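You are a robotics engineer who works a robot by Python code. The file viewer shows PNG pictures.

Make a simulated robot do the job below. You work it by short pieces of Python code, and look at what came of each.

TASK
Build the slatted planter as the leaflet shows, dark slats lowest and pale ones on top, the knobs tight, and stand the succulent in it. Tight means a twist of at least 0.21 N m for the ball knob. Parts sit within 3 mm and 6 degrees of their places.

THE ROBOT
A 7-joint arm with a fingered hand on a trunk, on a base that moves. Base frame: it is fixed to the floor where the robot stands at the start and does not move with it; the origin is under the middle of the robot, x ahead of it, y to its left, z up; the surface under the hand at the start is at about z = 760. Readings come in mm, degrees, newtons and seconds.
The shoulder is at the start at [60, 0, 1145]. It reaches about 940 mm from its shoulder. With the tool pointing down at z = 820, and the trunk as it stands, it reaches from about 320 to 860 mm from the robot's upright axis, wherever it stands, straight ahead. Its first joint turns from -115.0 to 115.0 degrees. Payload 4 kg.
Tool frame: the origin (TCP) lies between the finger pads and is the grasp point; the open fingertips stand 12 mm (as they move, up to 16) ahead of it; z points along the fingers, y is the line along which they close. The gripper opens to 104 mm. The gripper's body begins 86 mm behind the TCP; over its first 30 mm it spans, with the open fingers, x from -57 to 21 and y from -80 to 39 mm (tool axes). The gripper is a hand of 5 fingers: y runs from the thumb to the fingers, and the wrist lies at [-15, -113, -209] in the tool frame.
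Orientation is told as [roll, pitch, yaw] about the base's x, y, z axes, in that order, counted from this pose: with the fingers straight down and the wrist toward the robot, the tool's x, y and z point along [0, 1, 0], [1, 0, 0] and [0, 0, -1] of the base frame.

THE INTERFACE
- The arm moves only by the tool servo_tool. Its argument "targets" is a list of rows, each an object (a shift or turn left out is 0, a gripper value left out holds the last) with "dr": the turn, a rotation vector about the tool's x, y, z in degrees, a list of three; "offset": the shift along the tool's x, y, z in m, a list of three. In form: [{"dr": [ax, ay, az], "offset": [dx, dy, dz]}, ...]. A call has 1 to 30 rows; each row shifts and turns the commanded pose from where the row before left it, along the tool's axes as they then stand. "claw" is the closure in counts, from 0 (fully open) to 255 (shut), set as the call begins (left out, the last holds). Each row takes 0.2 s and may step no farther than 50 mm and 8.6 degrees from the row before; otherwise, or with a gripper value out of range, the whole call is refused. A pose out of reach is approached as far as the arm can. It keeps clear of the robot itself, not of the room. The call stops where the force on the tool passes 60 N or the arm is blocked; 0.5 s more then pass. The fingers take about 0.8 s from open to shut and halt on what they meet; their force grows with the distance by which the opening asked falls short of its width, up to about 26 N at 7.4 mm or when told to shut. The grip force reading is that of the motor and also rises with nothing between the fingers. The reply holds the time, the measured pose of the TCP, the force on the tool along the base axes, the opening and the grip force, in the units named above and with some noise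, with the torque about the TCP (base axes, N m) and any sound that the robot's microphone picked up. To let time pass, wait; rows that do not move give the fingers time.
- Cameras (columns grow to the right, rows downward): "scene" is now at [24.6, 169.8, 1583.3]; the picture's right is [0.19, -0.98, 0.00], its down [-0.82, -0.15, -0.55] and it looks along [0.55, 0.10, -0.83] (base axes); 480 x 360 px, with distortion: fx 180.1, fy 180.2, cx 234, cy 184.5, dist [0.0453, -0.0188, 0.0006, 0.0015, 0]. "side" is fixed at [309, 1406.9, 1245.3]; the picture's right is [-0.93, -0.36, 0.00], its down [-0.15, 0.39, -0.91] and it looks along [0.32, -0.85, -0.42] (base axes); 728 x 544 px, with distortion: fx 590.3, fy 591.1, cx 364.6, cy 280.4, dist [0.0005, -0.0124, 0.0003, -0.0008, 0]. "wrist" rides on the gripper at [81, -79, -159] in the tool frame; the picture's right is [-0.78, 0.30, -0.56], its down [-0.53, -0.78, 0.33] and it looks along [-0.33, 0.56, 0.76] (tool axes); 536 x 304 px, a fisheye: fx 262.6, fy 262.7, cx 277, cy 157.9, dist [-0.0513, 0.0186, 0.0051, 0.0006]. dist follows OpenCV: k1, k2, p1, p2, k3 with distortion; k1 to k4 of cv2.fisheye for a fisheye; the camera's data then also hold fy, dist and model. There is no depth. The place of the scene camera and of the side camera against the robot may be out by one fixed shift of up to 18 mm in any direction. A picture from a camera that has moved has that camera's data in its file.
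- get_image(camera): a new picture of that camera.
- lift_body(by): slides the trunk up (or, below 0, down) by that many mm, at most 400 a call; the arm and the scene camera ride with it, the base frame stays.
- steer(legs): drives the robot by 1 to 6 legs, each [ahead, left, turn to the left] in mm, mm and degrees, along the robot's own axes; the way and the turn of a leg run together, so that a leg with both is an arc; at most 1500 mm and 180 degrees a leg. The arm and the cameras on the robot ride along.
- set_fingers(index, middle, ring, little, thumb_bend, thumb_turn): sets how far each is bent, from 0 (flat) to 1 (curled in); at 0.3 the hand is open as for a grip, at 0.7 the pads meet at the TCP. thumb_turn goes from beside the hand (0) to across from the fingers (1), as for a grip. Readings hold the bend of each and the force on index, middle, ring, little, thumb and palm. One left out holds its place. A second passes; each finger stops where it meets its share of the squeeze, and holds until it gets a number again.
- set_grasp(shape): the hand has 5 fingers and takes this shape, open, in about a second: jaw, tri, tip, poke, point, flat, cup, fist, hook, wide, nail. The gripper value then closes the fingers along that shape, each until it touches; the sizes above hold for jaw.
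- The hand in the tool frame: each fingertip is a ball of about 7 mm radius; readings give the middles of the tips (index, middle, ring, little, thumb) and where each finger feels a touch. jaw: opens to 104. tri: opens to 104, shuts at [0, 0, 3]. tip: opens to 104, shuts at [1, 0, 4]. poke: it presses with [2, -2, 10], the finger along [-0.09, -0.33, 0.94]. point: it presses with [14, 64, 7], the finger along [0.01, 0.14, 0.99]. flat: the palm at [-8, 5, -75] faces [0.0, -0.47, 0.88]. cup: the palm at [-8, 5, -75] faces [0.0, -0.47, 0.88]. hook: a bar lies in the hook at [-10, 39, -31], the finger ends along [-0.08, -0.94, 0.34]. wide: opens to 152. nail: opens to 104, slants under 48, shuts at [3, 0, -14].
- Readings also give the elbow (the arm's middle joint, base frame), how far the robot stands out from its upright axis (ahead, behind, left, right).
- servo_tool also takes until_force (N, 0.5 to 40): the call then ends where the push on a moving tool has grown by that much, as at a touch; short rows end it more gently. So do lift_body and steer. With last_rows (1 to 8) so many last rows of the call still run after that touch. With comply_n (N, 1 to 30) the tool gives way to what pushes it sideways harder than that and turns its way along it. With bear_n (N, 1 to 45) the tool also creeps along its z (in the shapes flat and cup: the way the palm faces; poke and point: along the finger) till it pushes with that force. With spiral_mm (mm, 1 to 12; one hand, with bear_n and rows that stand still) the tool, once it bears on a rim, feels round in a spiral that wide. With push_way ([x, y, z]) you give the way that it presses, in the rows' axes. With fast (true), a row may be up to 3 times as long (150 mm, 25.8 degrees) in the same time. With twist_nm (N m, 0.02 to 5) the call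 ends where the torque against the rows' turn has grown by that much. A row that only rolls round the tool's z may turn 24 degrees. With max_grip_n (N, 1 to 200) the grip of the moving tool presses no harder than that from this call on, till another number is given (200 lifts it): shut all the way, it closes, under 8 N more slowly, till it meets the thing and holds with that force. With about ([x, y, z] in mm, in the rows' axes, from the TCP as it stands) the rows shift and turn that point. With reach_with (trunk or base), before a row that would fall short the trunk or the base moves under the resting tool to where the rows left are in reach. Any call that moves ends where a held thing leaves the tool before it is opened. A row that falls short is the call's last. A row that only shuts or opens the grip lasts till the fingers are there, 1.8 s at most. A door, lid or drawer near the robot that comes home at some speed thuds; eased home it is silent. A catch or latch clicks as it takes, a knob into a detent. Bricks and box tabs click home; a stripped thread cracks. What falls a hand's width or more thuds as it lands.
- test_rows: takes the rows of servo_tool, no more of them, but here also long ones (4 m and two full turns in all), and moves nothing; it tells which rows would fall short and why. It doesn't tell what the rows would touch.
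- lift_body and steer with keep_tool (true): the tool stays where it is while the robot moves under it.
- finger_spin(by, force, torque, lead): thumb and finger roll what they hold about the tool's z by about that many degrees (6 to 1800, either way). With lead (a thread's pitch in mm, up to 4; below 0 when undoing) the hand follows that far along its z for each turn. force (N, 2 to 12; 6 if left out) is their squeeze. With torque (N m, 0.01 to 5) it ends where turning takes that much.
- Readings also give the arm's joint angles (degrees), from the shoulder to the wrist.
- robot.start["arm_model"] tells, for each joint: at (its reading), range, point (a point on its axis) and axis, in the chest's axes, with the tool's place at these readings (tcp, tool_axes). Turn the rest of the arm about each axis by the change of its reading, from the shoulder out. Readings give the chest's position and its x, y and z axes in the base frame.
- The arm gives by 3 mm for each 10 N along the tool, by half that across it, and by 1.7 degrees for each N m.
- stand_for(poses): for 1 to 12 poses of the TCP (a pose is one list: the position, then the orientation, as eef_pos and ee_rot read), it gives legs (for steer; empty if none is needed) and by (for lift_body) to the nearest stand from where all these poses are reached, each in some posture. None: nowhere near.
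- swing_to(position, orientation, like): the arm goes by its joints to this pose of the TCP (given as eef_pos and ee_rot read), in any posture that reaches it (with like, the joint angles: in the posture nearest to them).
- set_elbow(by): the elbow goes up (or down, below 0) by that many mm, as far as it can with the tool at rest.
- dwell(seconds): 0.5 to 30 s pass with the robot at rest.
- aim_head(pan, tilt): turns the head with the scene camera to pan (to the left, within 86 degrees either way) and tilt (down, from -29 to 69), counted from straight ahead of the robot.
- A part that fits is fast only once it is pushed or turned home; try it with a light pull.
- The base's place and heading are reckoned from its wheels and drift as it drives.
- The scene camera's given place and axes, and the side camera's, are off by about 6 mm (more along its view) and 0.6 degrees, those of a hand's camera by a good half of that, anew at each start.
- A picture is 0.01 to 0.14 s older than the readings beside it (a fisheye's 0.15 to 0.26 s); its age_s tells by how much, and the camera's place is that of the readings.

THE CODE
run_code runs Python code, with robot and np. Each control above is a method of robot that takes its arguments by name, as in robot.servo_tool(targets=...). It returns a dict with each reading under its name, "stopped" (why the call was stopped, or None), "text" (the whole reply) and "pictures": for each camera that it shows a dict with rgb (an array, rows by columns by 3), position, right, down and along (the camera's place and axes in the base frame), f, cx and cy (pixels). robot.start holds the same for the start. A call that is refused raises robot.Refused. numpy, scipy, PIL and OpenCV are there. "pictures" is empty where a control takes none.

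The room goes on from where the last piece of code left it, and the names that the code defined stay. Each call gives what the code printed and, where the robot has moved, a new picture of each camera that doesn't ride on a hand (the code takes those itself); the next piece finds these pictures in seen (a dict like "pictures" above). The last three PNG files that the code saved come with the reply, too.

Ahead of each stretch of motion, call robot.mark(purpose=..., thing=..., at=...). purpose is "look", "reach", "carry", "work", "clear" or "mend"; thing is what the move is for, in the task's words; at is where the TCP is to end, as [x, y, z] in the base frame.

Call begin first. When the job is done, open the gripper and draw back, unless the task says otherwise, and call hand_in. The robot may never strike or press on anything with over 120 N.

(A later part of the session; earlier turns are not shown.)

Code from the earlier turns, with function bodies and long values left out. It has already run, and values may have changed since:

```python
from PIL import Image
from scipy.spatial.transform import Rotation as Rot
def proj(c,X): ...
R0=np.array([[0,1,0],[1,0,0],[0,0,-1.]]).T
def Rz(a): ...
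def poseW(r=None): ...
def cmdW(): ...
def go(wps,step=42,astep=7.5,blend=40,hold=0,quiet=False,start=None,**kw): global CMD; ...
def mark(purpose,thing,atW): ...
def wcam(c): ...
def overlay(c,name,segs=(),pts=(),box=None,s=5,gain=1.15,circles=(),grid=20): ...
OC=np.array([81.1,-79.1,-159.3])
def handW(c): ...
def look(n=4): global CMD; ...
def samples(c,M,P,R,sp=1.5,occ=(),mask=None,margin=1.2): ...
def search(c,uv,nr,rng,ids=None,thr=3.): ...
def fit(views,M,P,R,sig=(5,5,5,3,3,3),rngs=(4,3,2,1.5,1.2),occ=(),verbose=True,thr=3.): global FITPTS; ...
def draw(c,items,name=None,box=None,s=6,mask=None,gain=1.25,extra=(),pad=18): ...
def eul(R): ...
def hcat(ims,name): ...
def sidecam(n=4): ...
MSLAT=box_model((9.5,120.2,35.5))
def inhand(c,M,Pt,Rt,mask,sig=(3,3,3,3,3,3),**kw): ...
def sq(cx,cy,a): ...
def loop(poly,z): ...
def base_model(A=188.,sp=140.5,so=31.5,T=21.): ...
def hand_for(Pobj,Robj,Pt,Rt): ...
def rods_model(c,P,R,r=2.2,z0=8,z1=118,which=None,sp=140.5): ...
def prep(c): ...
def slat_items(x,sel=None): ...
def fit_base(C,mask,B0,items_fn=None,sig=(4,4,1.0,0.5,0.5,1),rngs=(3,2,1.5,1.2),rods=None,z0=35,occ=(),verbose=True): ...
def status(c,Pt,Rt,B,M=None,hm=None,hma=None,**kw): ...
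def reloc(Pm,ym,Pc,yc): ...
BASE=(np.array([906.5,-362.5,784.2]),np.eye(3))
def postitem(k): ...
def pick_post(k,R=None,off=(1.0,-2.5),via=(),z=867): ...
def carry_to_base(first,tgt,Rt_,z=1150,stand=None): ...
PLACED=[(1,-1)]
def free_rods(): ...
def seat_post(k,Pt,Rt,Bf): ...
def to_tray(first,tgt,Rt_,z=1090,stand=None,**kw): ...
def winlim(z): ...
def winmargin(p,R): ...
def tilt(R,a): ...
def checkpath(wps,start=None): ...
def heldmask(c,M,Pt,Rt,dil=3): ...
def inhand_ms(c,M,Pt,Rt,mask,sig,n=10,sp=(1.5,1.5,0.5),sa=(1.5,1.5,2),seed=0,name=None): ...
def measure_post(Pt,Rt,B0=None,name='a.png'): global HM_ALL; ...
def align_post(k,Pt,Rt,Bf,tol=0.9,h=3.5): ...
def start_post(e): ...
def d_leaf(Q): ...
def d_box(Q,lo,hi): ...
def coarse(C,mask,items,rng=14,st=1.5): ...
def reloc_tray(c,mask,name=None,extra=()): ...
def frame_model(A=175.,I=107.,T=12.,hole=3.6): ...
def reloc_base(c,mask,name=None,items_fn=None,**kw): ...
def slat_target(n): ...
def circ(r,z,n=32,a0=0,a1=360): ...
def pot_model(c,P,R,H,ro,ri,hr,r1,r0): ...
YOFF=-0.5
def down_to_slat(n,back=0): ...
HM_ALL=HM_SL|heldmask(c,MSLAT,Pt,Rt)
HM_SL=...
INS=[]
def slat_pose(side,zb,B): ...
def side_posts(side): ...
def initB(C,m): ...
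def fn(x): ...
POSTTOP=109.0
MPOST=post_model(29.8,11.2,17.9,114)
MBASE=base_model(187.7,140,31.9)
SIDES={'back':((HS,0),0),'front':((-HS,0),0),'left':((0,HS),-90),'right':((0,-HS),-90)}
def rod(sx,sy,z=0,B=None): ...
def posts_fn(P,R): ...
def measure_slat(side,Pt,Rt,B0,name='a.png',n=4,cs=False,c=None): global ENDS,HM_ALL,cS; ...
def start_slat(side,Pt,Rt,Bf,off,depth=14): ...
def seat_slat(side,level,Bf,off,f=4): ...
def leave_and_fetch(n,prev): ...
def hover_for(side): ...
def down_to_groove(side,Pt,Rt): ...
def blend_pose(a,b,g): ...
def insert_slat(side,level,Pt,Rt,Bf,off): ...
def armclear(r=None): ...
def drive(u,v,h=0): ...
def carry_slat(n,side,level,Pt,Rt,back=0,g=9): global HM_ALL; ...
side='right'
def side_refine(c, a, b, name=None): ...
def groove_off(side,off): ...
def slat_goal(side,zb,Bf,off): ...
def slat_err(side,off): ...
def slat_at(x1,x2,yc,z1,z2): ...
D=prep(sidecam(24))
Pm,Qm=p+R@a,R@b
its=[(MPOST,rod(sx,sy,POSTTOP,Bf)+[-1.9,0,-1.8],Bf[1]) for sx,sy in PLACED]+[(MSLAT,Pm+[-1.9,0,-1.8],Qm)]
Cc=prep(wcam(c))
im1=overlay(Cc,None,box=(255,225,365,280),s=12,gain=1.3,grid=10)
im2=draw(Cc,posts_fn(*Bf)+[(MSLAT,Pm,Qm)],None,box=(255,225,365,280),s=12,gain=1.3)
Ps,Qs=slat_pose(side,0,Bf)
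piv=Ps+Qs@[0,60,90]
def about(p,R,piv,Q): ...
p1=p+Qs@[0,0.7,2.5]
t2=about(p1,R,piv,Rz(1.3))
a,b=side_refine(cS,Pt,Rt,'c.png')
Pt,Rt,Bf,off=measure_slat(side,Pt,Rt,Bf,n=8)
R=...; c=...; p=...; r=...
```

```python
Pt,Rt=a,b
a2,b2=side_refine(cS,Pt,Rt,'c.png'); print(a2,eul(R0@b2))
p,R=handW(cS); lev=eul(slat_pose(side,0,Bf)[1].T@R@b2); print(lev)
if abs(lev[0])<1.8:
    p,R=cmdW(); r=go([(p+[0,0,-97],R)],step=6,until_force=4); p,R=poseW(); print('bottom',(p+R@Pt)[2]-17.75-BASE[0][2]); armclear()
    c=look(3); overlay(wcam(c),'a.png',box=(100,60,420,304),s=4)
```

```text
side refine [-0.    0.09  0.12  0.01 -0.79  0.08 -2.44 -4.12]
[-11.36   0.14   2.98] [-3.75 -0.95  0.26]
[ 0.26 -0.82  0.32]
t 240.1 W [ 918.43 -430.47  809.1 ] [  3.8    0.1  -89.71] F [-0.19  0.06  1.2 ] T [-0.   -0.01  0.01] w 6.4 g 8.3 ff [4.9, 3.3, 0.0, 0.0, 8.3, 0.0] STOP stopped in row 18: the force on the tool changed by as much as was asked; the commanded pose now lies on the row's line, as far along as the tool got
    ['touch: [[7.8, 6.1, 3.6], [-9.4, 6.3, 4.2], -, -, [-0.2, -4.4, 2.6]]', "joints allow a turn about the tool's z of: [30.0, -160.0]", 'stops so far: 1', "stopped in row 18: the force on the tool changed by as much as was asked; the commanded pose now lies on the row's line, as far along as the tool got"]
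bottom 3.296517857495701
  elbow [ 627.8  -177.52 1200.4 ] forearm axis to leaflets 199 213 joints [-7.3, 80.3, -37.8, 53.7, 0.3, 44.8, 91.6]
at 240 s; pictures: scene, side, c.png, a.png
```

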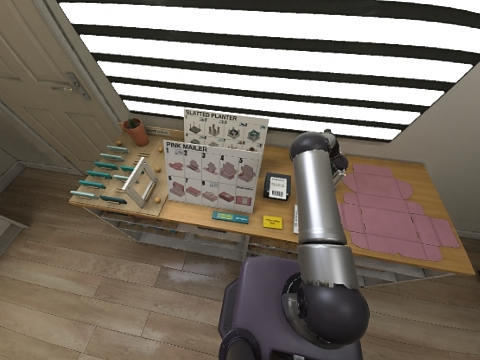

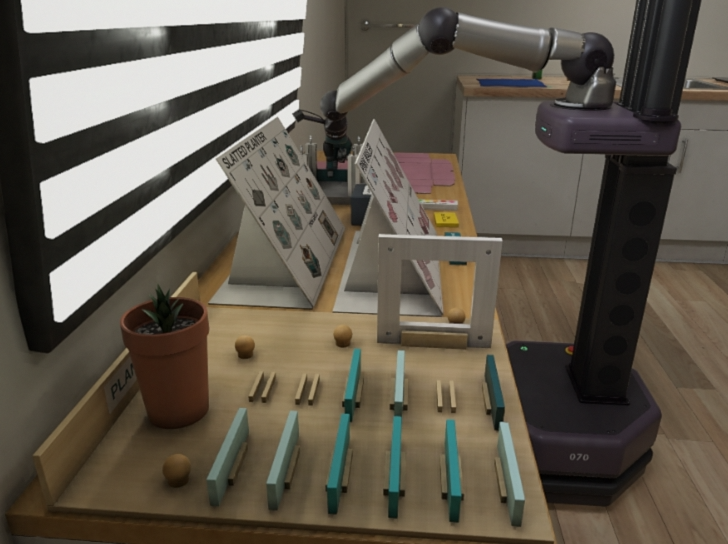

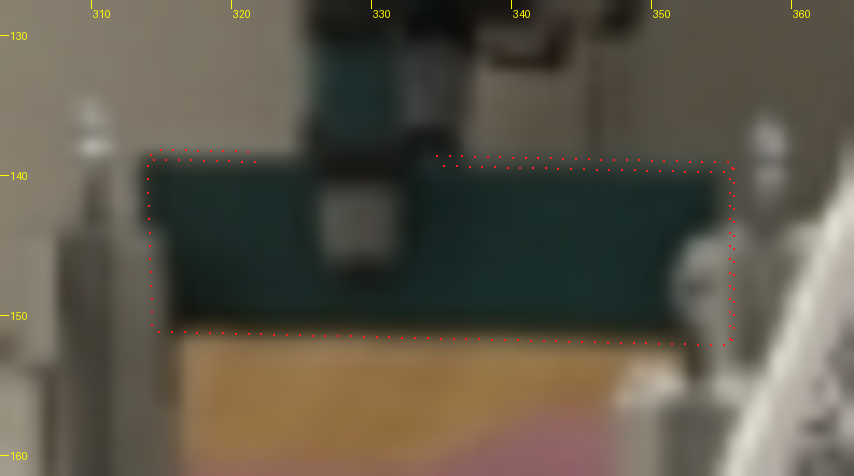

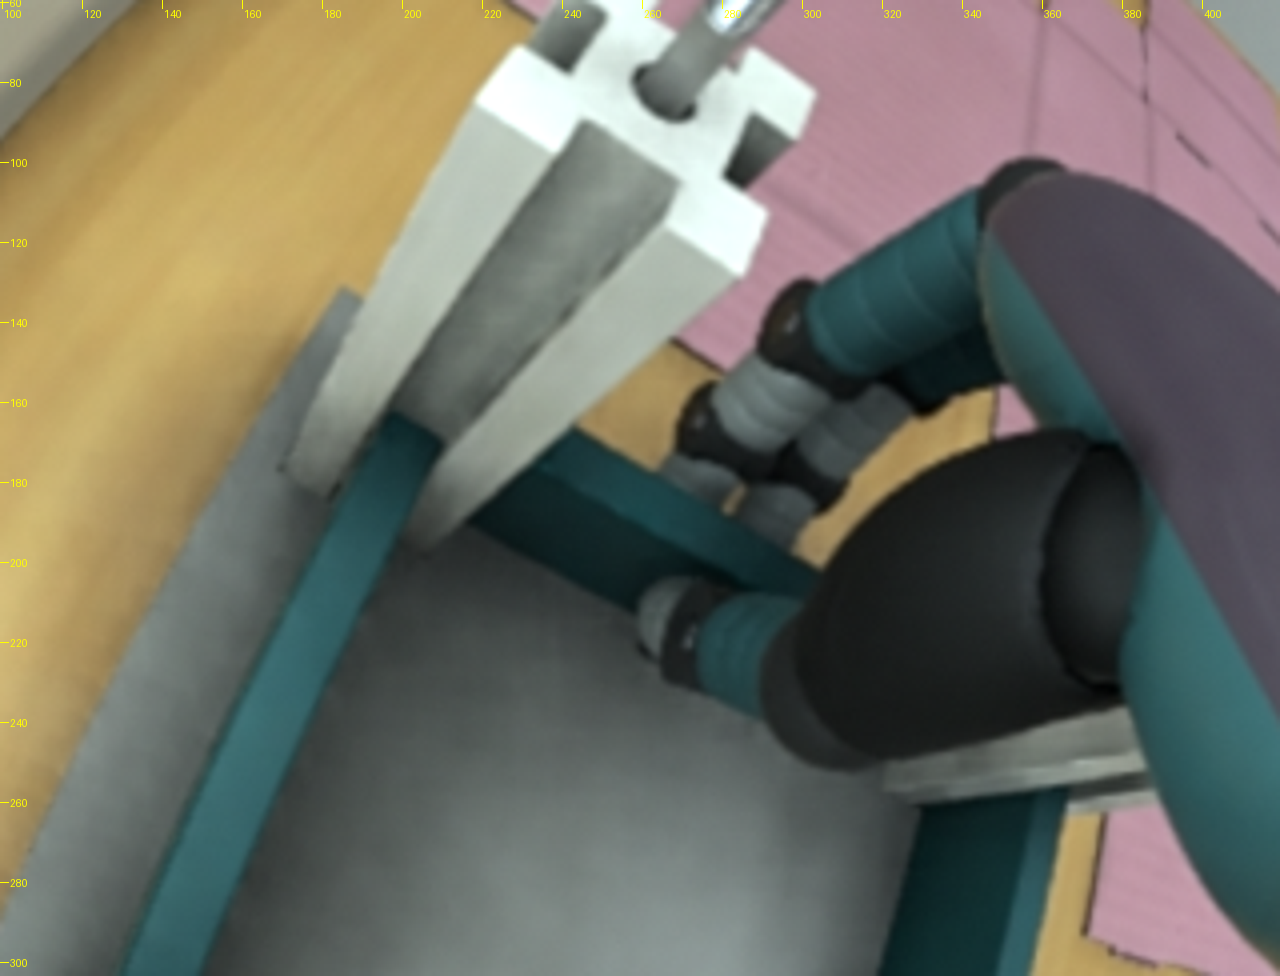

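```python
def inhand_ms(c,M,Pt,Rt,mask,sig,n=10,sp=(1.5,1.5,0.5),sa=(1.5,1.5,2),seed=0,name=None,occ=(),z0=None):
    rng=np.random.default_rng(seed); p,R=handW(c); C=prep(wcam(c)); best=None; Pt=np.array(Pt,float)
    if z0 is not None:
        d=Pt-OC; Pt=OC+d*(z0-OC[2])/d[2]
    for i in range(n):
        P0=p+R@Pt; Q0=R@Rt
        if i: P0=P0+R@(rng.normal(size=3)*sp); Q0=Rot.from_rotvec(R@(rng.normal(size=3)*sa),degrees=True).as_matrix()@Q0
        P,Q=fit([(C,mask)],M,P0,Q0,sig=sig,verbose=False,occ=occ,rngs=(4,3,2,1.5,1.2) if i%2==0 else (2,1.5,1.2))
        pts,dirs,ids=samples(C,M,P,Q,mask=mask,occ=occ); uv=proj(C,pts@Q.T+P); t=proj(C,(pts+0.1*dirs)@Q.T+P)-uv; t/=np.linalg.norm(t,axis=1,keepdims=True)
        d,w=search(C,uv,np.c_[-t[:,1],t[:,0]],1.2); sc=(w*np.exp(-0.5*(d/0.35)**2)).sum()-0.5*((R.T@(P-p)-Pt)[2]/1.0)**2
        if best is None or sc>best[0]: best=(sc,P,Q,len(d))
    sc,P,Q,nn=best; print('  ms score',round(sc,1),'of',nn)
    if name: draw(C,[(M,P,Q)],name,pad=20,s=9)
    return R.T@(P-p),R.T@Q
ZG=6.0
def measure_slat(side,Pt,Rt,B0,name='a.png',n=6,cs=False,c=None):
    global HM_ALL,cS,ENDS
    c=cS=c or look(6); C=prep(wcam(c)); p,R=handW(c)
    HM_ALL=HM_SL|heldmask(c,MSLAT,Pt,Rt,3)
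    d=coarse(C,HM_ALL,[(MBASE,*B0)]+posts_fn(*B0),rng=7 if cs else 3,st=1); B0=(B0[0]+np.r_[d,0],B0[1])
    Bf=fit_base(C,HM_ALL,(B0[0],Rz(eul(B0[1])[2])),items_fn=posts_fn,rods=[],sig=(4,4,1.5,0.25,0.25,1),verbose=False)
    a,b=inhand_ms(c,MSLAT,Pt,Rt,HM_SL,(2,2,0.8,3,4,3),n=n,sp=(0.5,0.7,0.2),sa=(1,1.5,1),occ=posts_fn(*Bf)[:4],z0=ZG-0.7)
    off={}
    for sx,sy in side_posts(side):
        P0=rod(sx,sy,POSTTOP,Bf)
        P,Q=fit([(C,HM_ALL)],MPOST,P0,Bf[1],sig=(0.7,0.7,0.05,0.3,0.3,1.5),rngs=(2,1.5,1.2),verbose=False,occ=[it for it in posts_fn(*Bf) if np.linalg.norm(it[1]-P0)>1]+[(MBASE,*Bf)])
        off[(sx,sy)]=(Bf[1].T@(P-P0),eul(Bf[1].T@Q)[2])
    Ps,Qs=slat_pose(side,0,Bf); Pm,Qm=p+R@a,R@b
    e1=Qs.T@(Pm+Qm@[0,60.1,-17.75]-Ps)+[0,0,17.75]; e2=Qs.T@(Pm+Qm@[0,-60.1,-17.75]-Ps)+[0,0,17.75]; ENDS=(e1,e2,eul(Qs.T@Qm))
    print('inhand',a,eul(R0@b),'| base',Bf[0],eul(Bf[1]),'\n ends',e1,e2,'rot',eul(Qs.T@Qm),'\n posts',[((Rz(SIDES[side][1]).T@v[0])[:2],round(float(v[1]),1)) for k,v in off.items()])
    if name: draw(C,[(MBASE,*Bf),(MSLAT,Pm,Qm)]+posts_fn(*Bf),name,mask=HM_SL,box=(120,110,400,304),s=5)
    return a,b,Bf,off
INS.append((side,0))
n='R0'; x=leave_and_fetch(n,'dark slat')
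Pt,Rt=down_to_slat(n); armclear(); ZG=Pt[2]
```

```text
t 241.8 W [ 918.52 -430.5   809.1 ] [  3.8    0.1  -89.71] F [ 0.28 -0.1   0.2 ] T [-0.   -0.03  0.02] w 28.9 g 0.0 ff [0.0, 0.1, 0.0, 0.0, 0.0, 0.0] STOP None
    ['mean force: [0.13, 0.11, 0.2]', "joints allow a turn about the tool's z of: [30.0, -160.0]", 'stops so far: 1']
t 247.1 W [ 578.2    80.68 1083.9 ] [0.   0.   0.09] F [-1.11 -0.47 -0.8 ] T [-0.01  0.01  0.02] w 28.9 g 0.0 ff [0.0, 0.0, 0.0, 0.0, 0.0, 0.0] STOP None
    ["joints allow a turn about the tool's z of: [150.0, -30.0]", 'stops so far: 1']
leg [ -1.5 520.4   0.3] rob [217.16 298.78   0.19]
t 250.2 W [ 572.24  602.15 1083.2 ] [ 0.1  -0.1   0.69] F [ 0.25 -1.14 -0.1 ] T [ 0.03  0.03 -0.01] w 28.9 g 0.1 ff [0.1, 0.0, 0.0, 0.0, 0.0, 0.0] STOP None
    ['stops so far: 1']
  coarse [-3.5  2.5]
  fitp n 1158 med|r| 0.14 
   x  [-3.46  2.13  0.3   0.84] 
   sd [0.09 0.15 0.03 0.21]
  reloc shift [ 3.46 -2.13] turn -0.3 rob [218.54 299.36  -0.11]
t 253.1 W [561.08 624.6  794.3 ] [-0.2  -0.1  -0.11] F [-0.54  0.29 -0.6 ] T [-0.   -0.01 -0.01] w 28.9 g 0.0 ff [0.0, 0.0, 0.0, 0.0, 0.0, 0.1] STOP None
    ['mean force: [0.22, 0.11, -0.72]', "joints allow a turn about the tool's z of: [160.0, 0.0]", 'stops so far: 1']
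  fit n 130 med|r| 0.1 dx [ 0.31 -0.42 -0.35  0.03 -0.37  0.26] sd [0.38 0.15 0.62 0.24 0.22 0.32]
slat [563.11 612.78 787.95] [ 0.03 -0.37  0.26] in tool [-12.35   0.11   5.58]
  elbow [ 227.22  623.57 1274.2 ] forearm axis to leaflets 352 477 joints [-99.6, 67.8, -42.7, 115.1, -53.3, -2.7, 135.9]
at 253 s; pictures: scene, side, b.png, a.png
```

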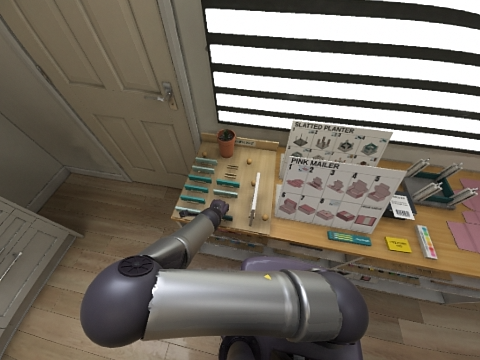

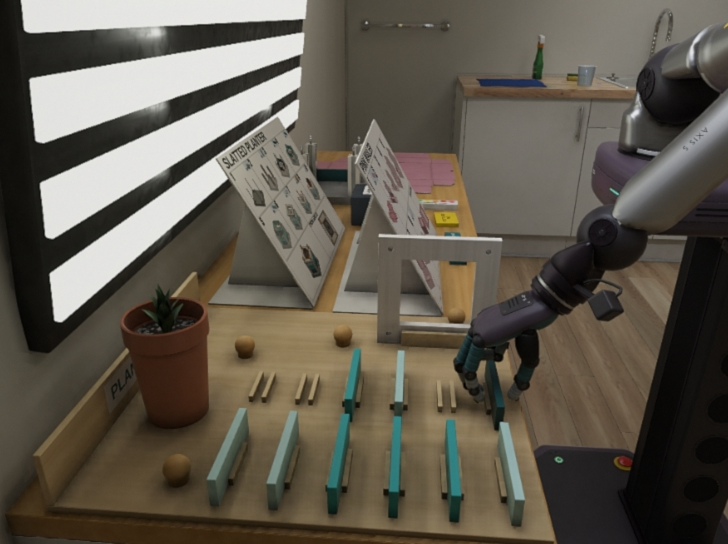

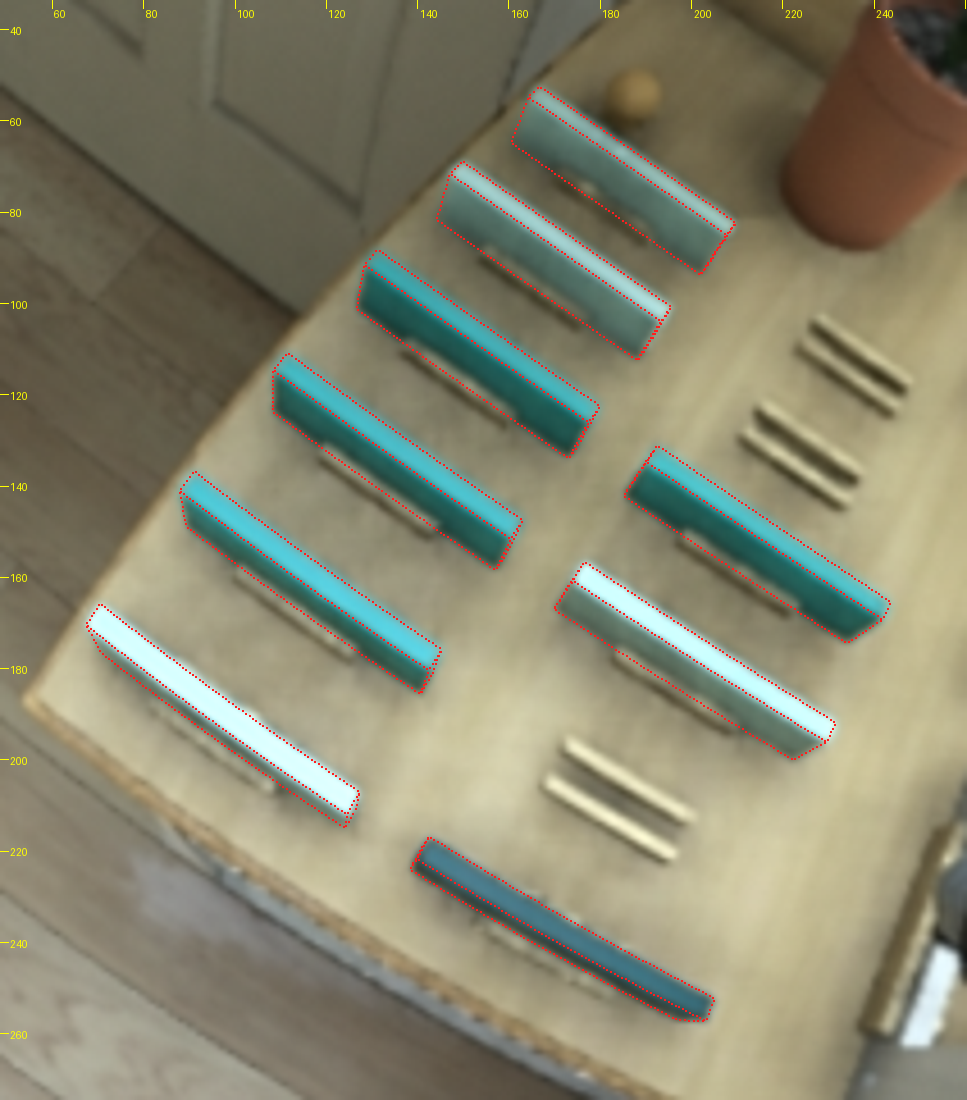

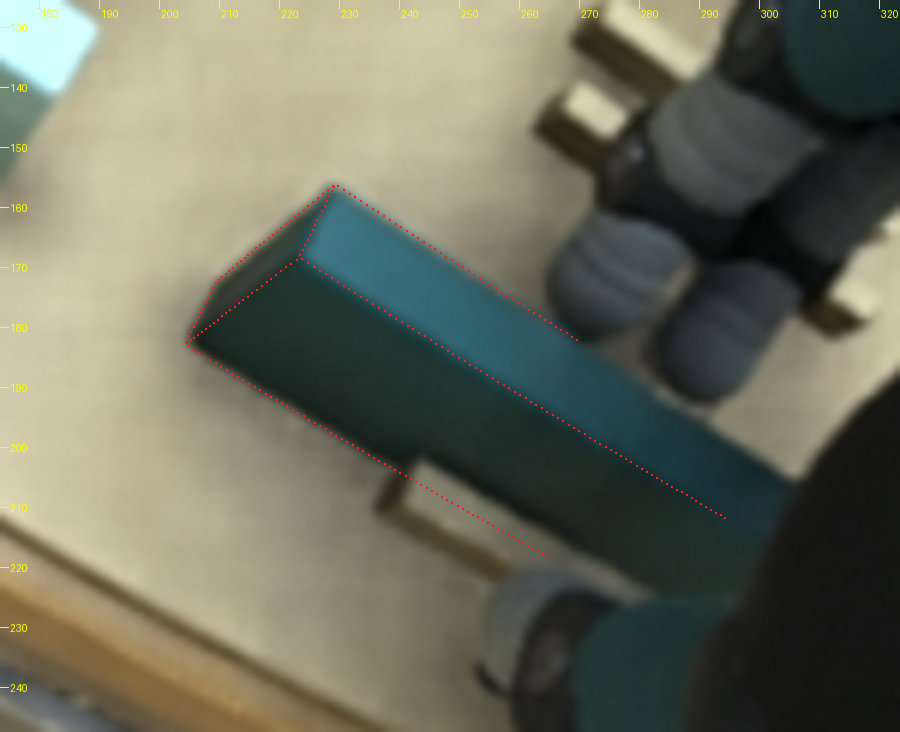

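```python
import inspect
side='left'
Pt,Rt=carry_slat(n,side,0,Pt,Rt)
Pt,Rt,Bf,off=down_to_groove(side,Pt,Rt); armclear()
```

```text
t 254.9 W [561.21 624.66 794.4 ] [-0.3  -0.1  -0.11] F [1.68 0.27 0.7 ] T [-0.03 -0.01  0.  ] w 4.4 g 8.8 ff [3.4, 6.2, 0.0, 0.0, 8.7, 0.0] STOP None
    ['mean force: [0.41, 0.3, 0.61]', 'touch: [[9.7, 3.3, 4.5], [-8.5, 3.7, 5.0], -, -, [0.2, -6.6, 3.0]]', "joints allow a turn about the tool's z of: [160.0, 0.0]", 'stops so far: 1']
t 259.2 W [ 874.55  208.42 1087.5 ] [ -0.2    0.1  -90.01] F [-0.53  0.92 -1.  ] T [-0.02  0.01  0.  ] w 5.1 g 9.1 ff [3.9, 5.0, 0.1, 0.0, 8.8, 0.1] STOP None
    ['touch: [[8.6, 4.7, 3.6], [-8.3, 2.3, 4.1], -, -, [-0.6, -6.7, 2.9]]', "joints allow a turn about the tool's z of: [40.0, -200.0]", 'stops so far: 1']
leg [   6.9 -519.5    0.1] rob [ 222.95 -214.07    0.09]
t 262.3 W [ 878.87 -312.7  1089.  ] [ -0.2    0.   -89.81] F [0.73 0.28 0.  ] T [-0.01  0.   -0.01] w 5.2 g 9.0 ff [3.5, 5.1, 0.0, 0.0, 8.8, 0.0] STOP None
    ['touch: [[8.4, 4.4, 4.6], [-9.0, 3.3, 3.9], -, -, [0.4, -6.2, 3.0]]', 'stops so far: 1']
  elbow [ 531.1  -124.75 1378.2 ] forearm axis to leaflets 313 301 joints [-21.0, 48.2, -37.6, 63.0, -10.3, 72.0, 87.6]
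  ms score 117.8 of 178
inhand [-12.61  -2.45   4.61] [-0.42 -2.52 -3.22]
  coarse [-6.  -4.5]
  fitp n 825 med|r| 0.24 
   x  [ 0.7   0.68  1.59 -0.03  0.01  0.09] 
   sd [0.08 0.11 0.31 0.04 0.04 0.05]
  reloc shift [5.3  3.82] turn -0.09 rob [ 228.55 -209.32    0.  ]
t 264.7 W [ 919.17 -292.69  921.1 ] [  0.6   2.8 -86.7] F [ 0.22  0.03 -0.2 ] T [-0.   -0.01  0.  ] w 5.2 g 8.7 ff [3.3, 5.6, 0.0, 0.0, 8.9, 0.1] STOP None
    ['mean force: [0.12, 0.01, -0.77]', 'touch: [[9.2, 3.1, 3.8], [-10.3, 2.9, 4.6], -, -, [-0.5, -6.9, 3.2]]', "joints allow a turn about the tool's z of: [50.0, -190.0]", 'stops so far: 1']
  ms score 126.5 of 169
inhand [-12.81  -2.23   4.66] [-0.66 -2.28 -2.29] | base [ 907.34 -361.77  782.03] [-0.02  0.05  0.12] 
 ends [ -0.99  59.66 116.  ] [  1.08 -60.52 116.6 ] rot [-0.29  0.33  0.98] 
 posts [(array([ 0.12, -0.05]), -0.3), (array([-0.2, -0. ]), 0.1)]
  elbow [ 589.34 -115.3  1294.3 ] forearm axis to leaflets 192 163 joints [-18.1, 64.5, -32.8, 60.6, -5.8, 58.2, 92.8]
at 265 s; pictures: scene, side, b.png, c.png, a.png
```

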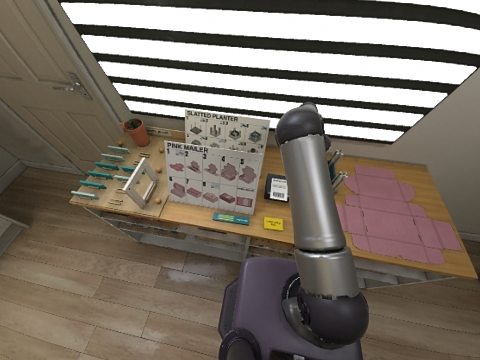

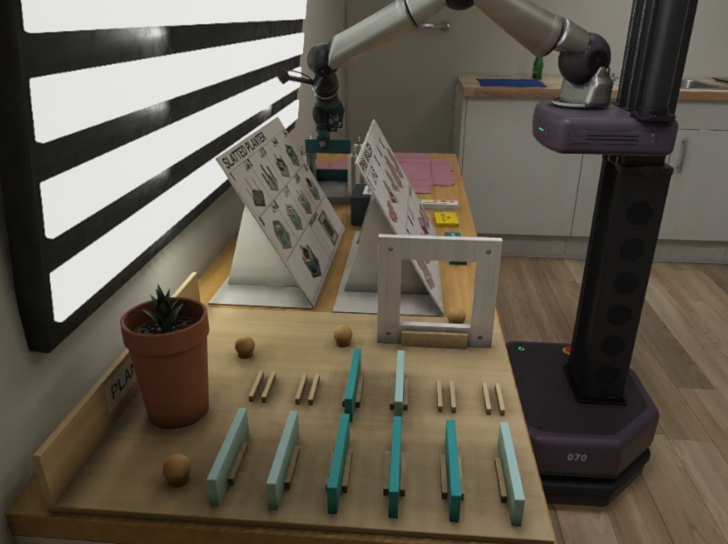

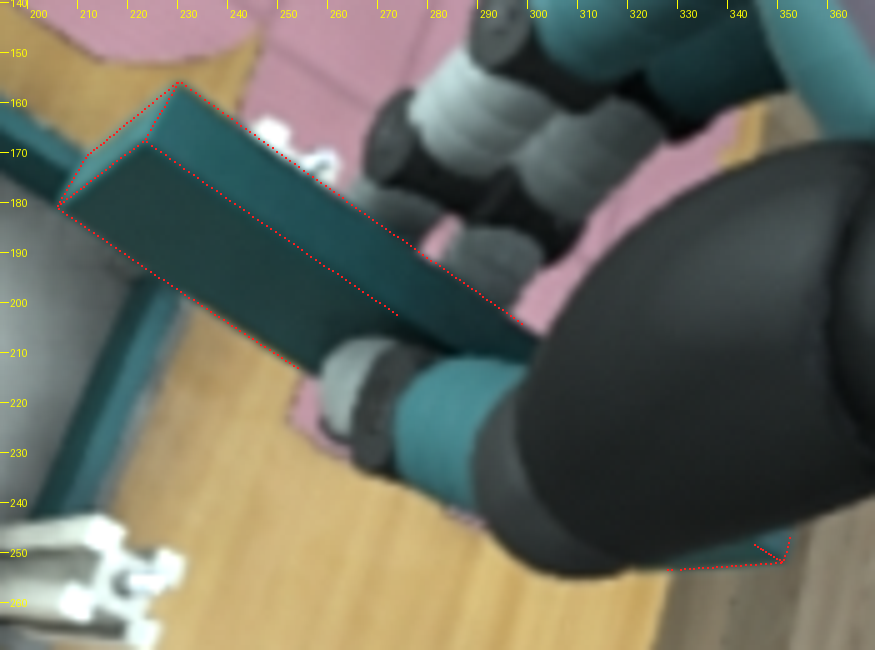

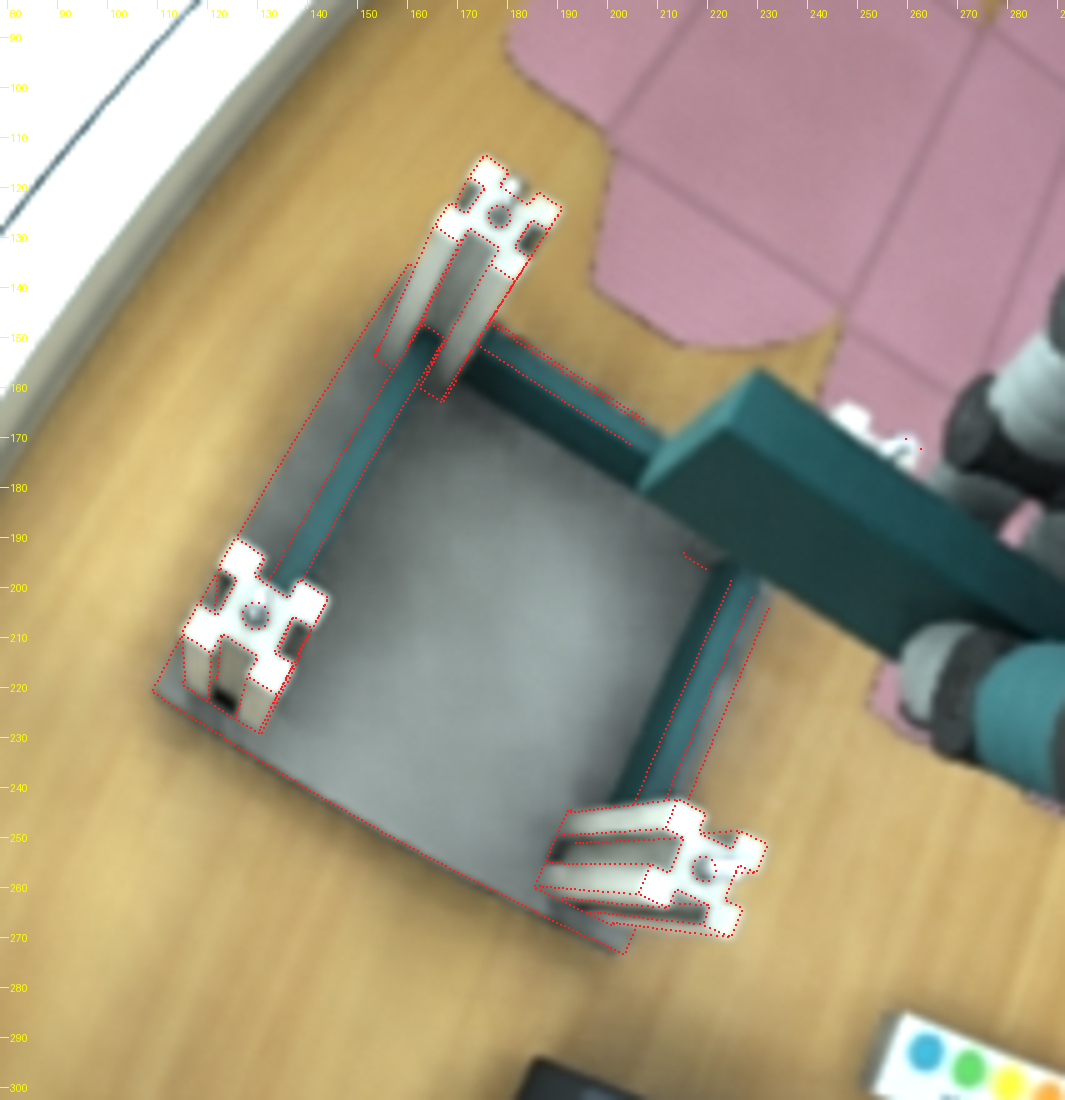

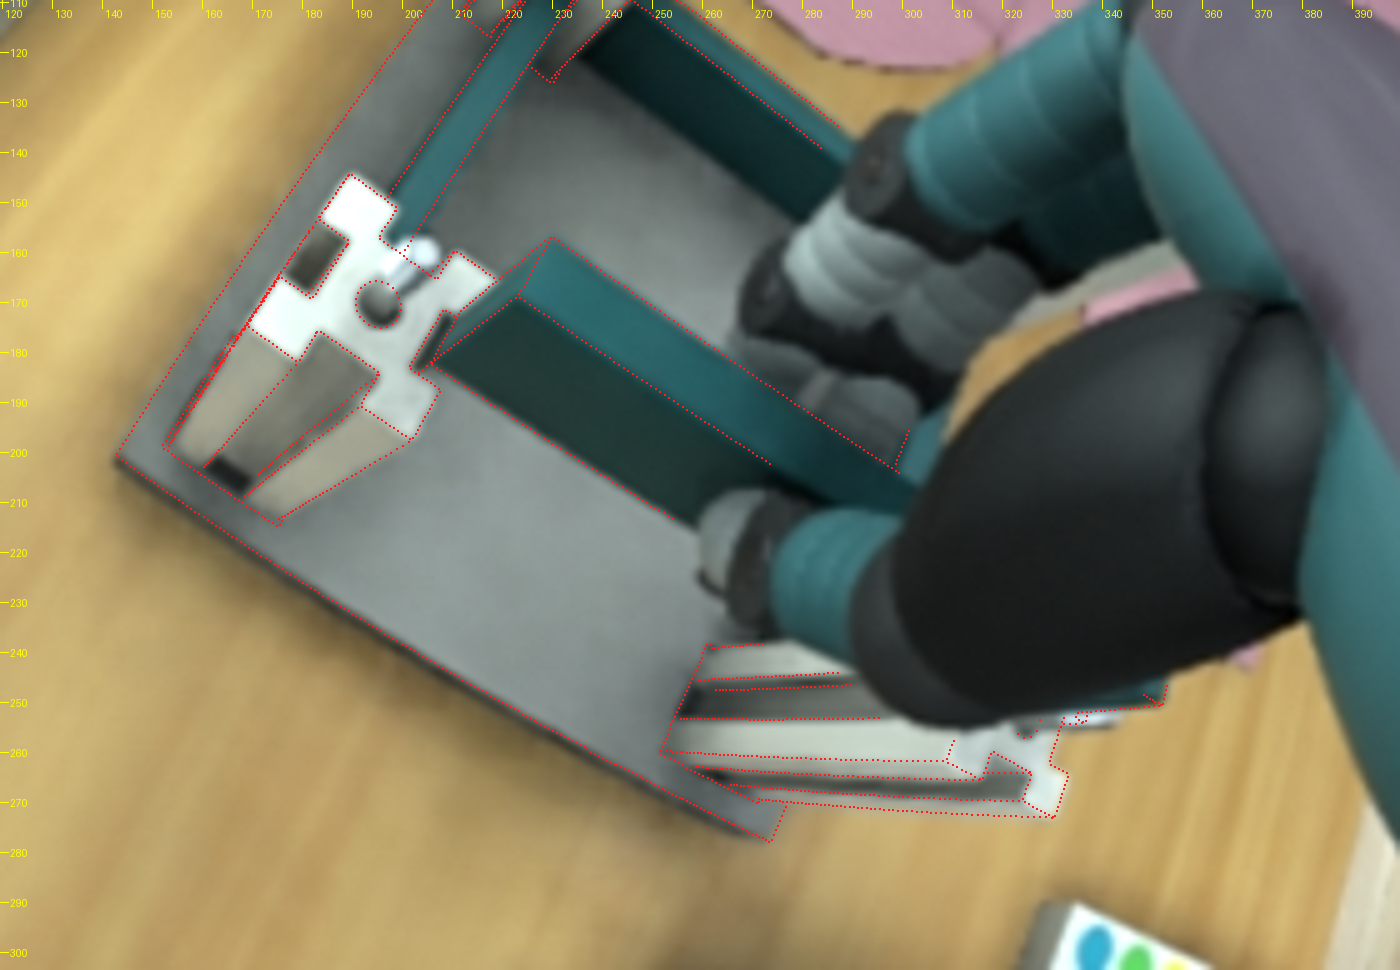

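```python
ok,Pt,Rt,Bf,off=insert_slat(side,0,Pt,Rt,Bf,off); print(ok); armclear()
```

```text
err 1.29 0.41
t 267.7 W [ 919.74 -293.2   900.5 ] [  0.7   2.1 -87.5] F [ 0.53 -0.61 -0.6 ] T [0.01 0.01 0.  ] w 5.2 g 9.3 ff [4.3, 4.9, 0.1, 0.1, 8.7, 0.0] STOP None
    ['touch: [[8.7, 4.0, 3.8], [-10.7, 1.9, 3.7], -, -, [-0.6, -7.5, 2.6]]', "joints allow a turn about the tool's z of: [50.0, -190.0]", 'stops so far: 1']
  ms score 105.2 of 149
inhand [-12.85  -2.42   5.  ] [ 0.04 -2.58 -2.24] | base [ 907.29 -361.69  785.  ] [-0.2   0.03  0.1 ] 
 ends [-0.24 59.29 93.79] [  0.19 -60.9   91.97] rot [ 0.87 -0.4   0.2 ] 
 posts [(array([-0.01, -0.06]), -0.4), (array([-0.  , -0.32]), 0.1)]
t 272.5 W [ 920.   -291.49  806.9 ] [  0.7   2.1 -87.4] F [-0.03 -3.48  1.2 ] T [-0.03  0.02 -0.02] w 5.2 g 8.7 ff [4.7, 6.4, 0.0, 0.0, 8.5, 0.0] STOP stopped in row 18: the force on the tool changed by as much as was asked; the commanded pose now lies on the row's line, as far along as the tool got
    ['touch: [[9.2, 3.5, 3.8], [-10.2, 3.2, 3.9], -, -, [-0.6, -7.0, 2.6]]', "joints allow a turn about the tool's z of: [40.0, -180.0]", 'stops so far: 1', "stopped in row 18: the force on the tool changed by as much as was asked; the commanded pose now lies on the row's line, as far along as the tool got"]
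slat bottom over plate -0.1 wanted 0.0
True
  elbow [ 617.83 -112.37 1219.2 ] forearm axis to leaflets 122 108 joints [-17.3, 77.4, -32.2, 56.2, -4.3, 52.0, 99.2]
at 272 s; pictures: scene, side, a.png
```

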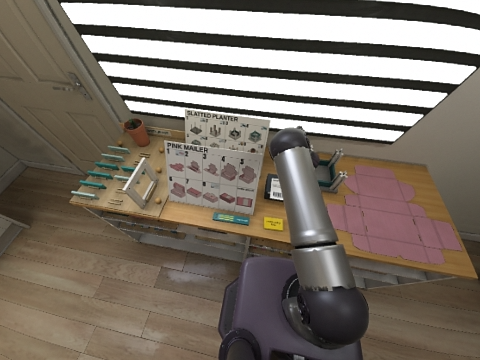

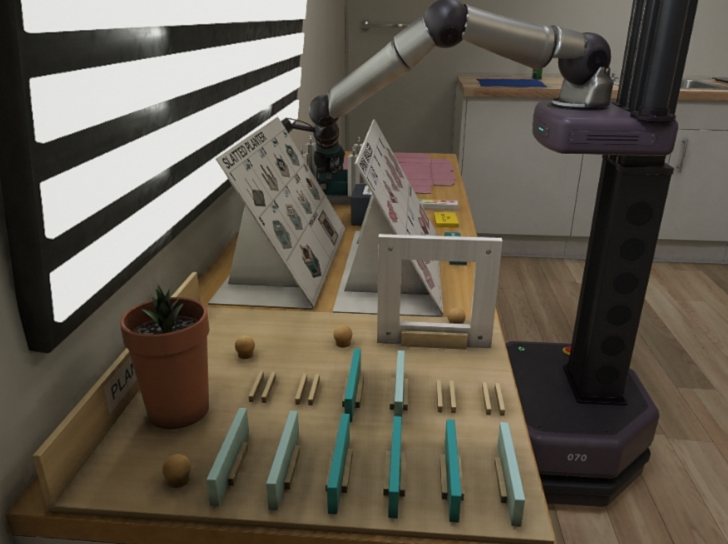

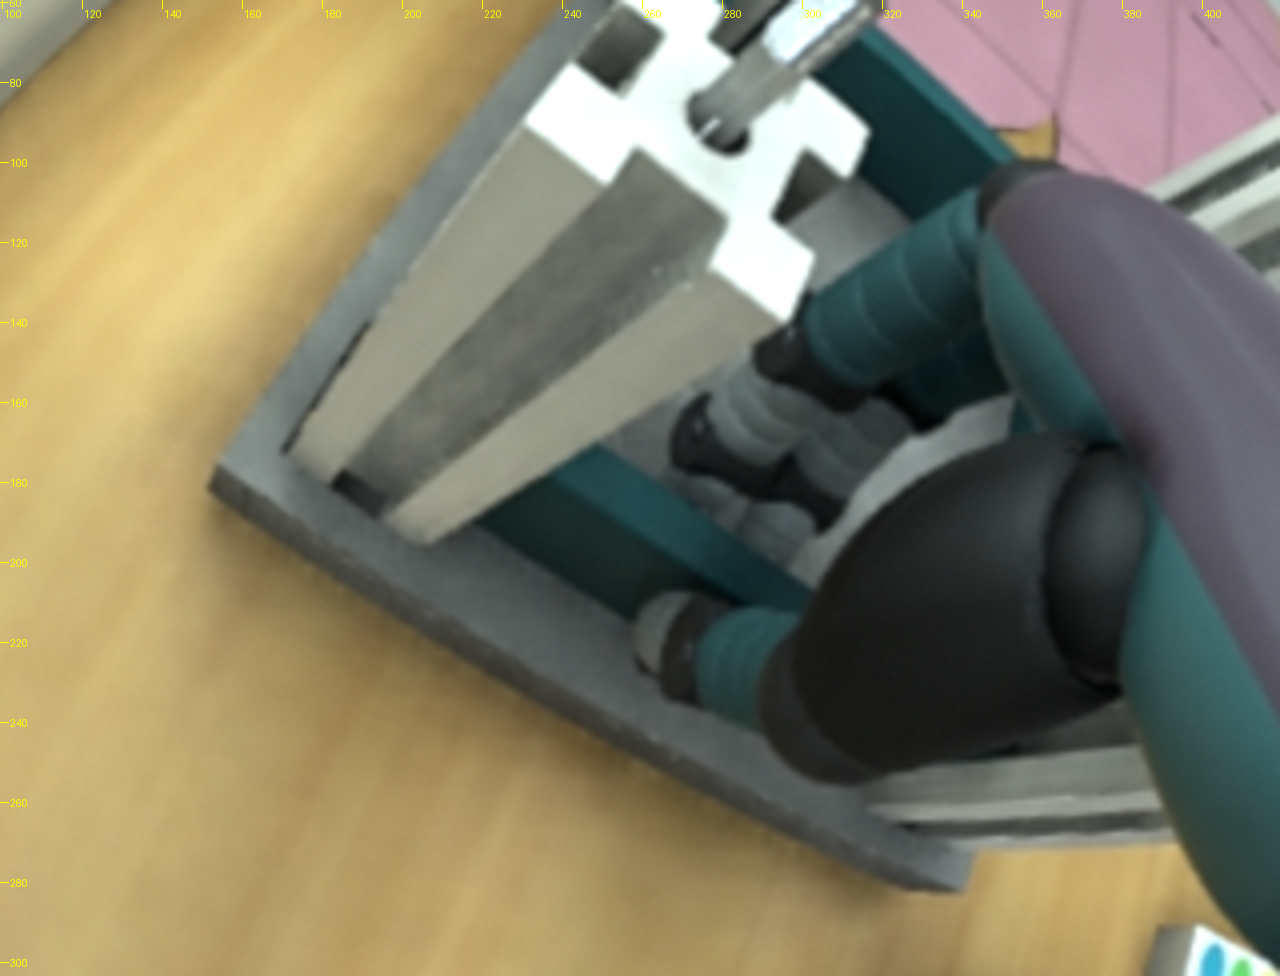

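```python
INS.append((side,0))
print(SIDES,YOFF)
n='R3'; leave_and_fetch(n,'dark slat'); Pt,Rt=down_to_slat(n); ZG=Pt[2]; armclear()
```

```text
{'back': ((70.0, 0), 0), 'front': ((-70.0, 0), 0), 'left': ((0, 70.0), -90), 'right': ((0, -70.0), -90)} -0.5
t 274.3 W [ 919.87 -292.19  808.2 ] [  0.7   2.1 -87.4] F [-0.76 -0.06  0.5 ] T [-0.01  0.    0.01] w 28.3 g 0.0 ff [0.0, 0.0, 0.0, 0.0, 0.0, 0.0] STOP None
    ['mean force: [0.05, -0.46, 0.18]', "joints allow a turn about the tool's z of: [40.0, -180.0]", 'stops so far: 1']
t 278.6 W [ 770.41   91.29 1086.1 ] [ 0.4  0.1 -0.1] F [ 0.59 -0.73 -0.2 ] T [-0.02  0.02  0.01] w 28.3 g 0.1 ff [0.1, 0.0, 0.1, 0.0, 0.0, 0.0] STOP None
    ["joints allow a turn about the tool's z of: [100.0, -160.0]", 'stops so far: 1']
leg [ -3.5 509.4  -0. ] rob [224.48 293.82   0.1 ]
t 282.0 W [ 765.31  599.11 1087.5 ] [0.4 0.  0.2] F [-0.61 -0.53  0.9 ] T [ 0.    0.04 -0.02] w 28.3 g 0.0 ff [0.1, 0.0, 0.1, 0.0, 0.0, 0.0] STOP None
    ['stops so far: 1']
  coarse [-3.5  4. ]
  fitp n 1041 med|r| 0.13 
   x  [-3.02  3.1   0.38  1.57] 
   sd [0.04 0.22 0.03 0.22]
  reloc shift [ 3.02 -3.1 ] turn -0.38 rob [224.7  294.16  -0.28]
t 284.7 W [747.6  625.69 792.2 ] [-0.2   0.2  -0.08] F [ 1.42 -0.18 -0.1 ] T [ 0.01 -0.01  0.02] w 28.3 g 0.0 ff [0.1, 0.1, 0.1, 0.0, 0.0, 0.0] STOP None
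    ['mean force: [0.14, 0.02, -0.69]', "joints allow a turn about the tool's z of: [130.0, -360.0]", 'stops so far: 1']
  fit n 128 med|r| 0.1 dx [ 0.03  0.18  0.06  0.06 -0.7   0.19] sd [0.33 0.15 0.61 0.22 0.23 0.25]
slat [747.83 613.88 788.36] [ 0.06 -0.7   0.19] in tool [-11.58   0.     5.11]
  elbow [ 420.06  581.58 1281.9 ] forearm axis to leaflets 255 335 joints [-65.4, 66.9, -31.4, 90.9, -25.0, 4.3, 82.2]
at 285 s; pictures: scene, side, b.png, a.png
```

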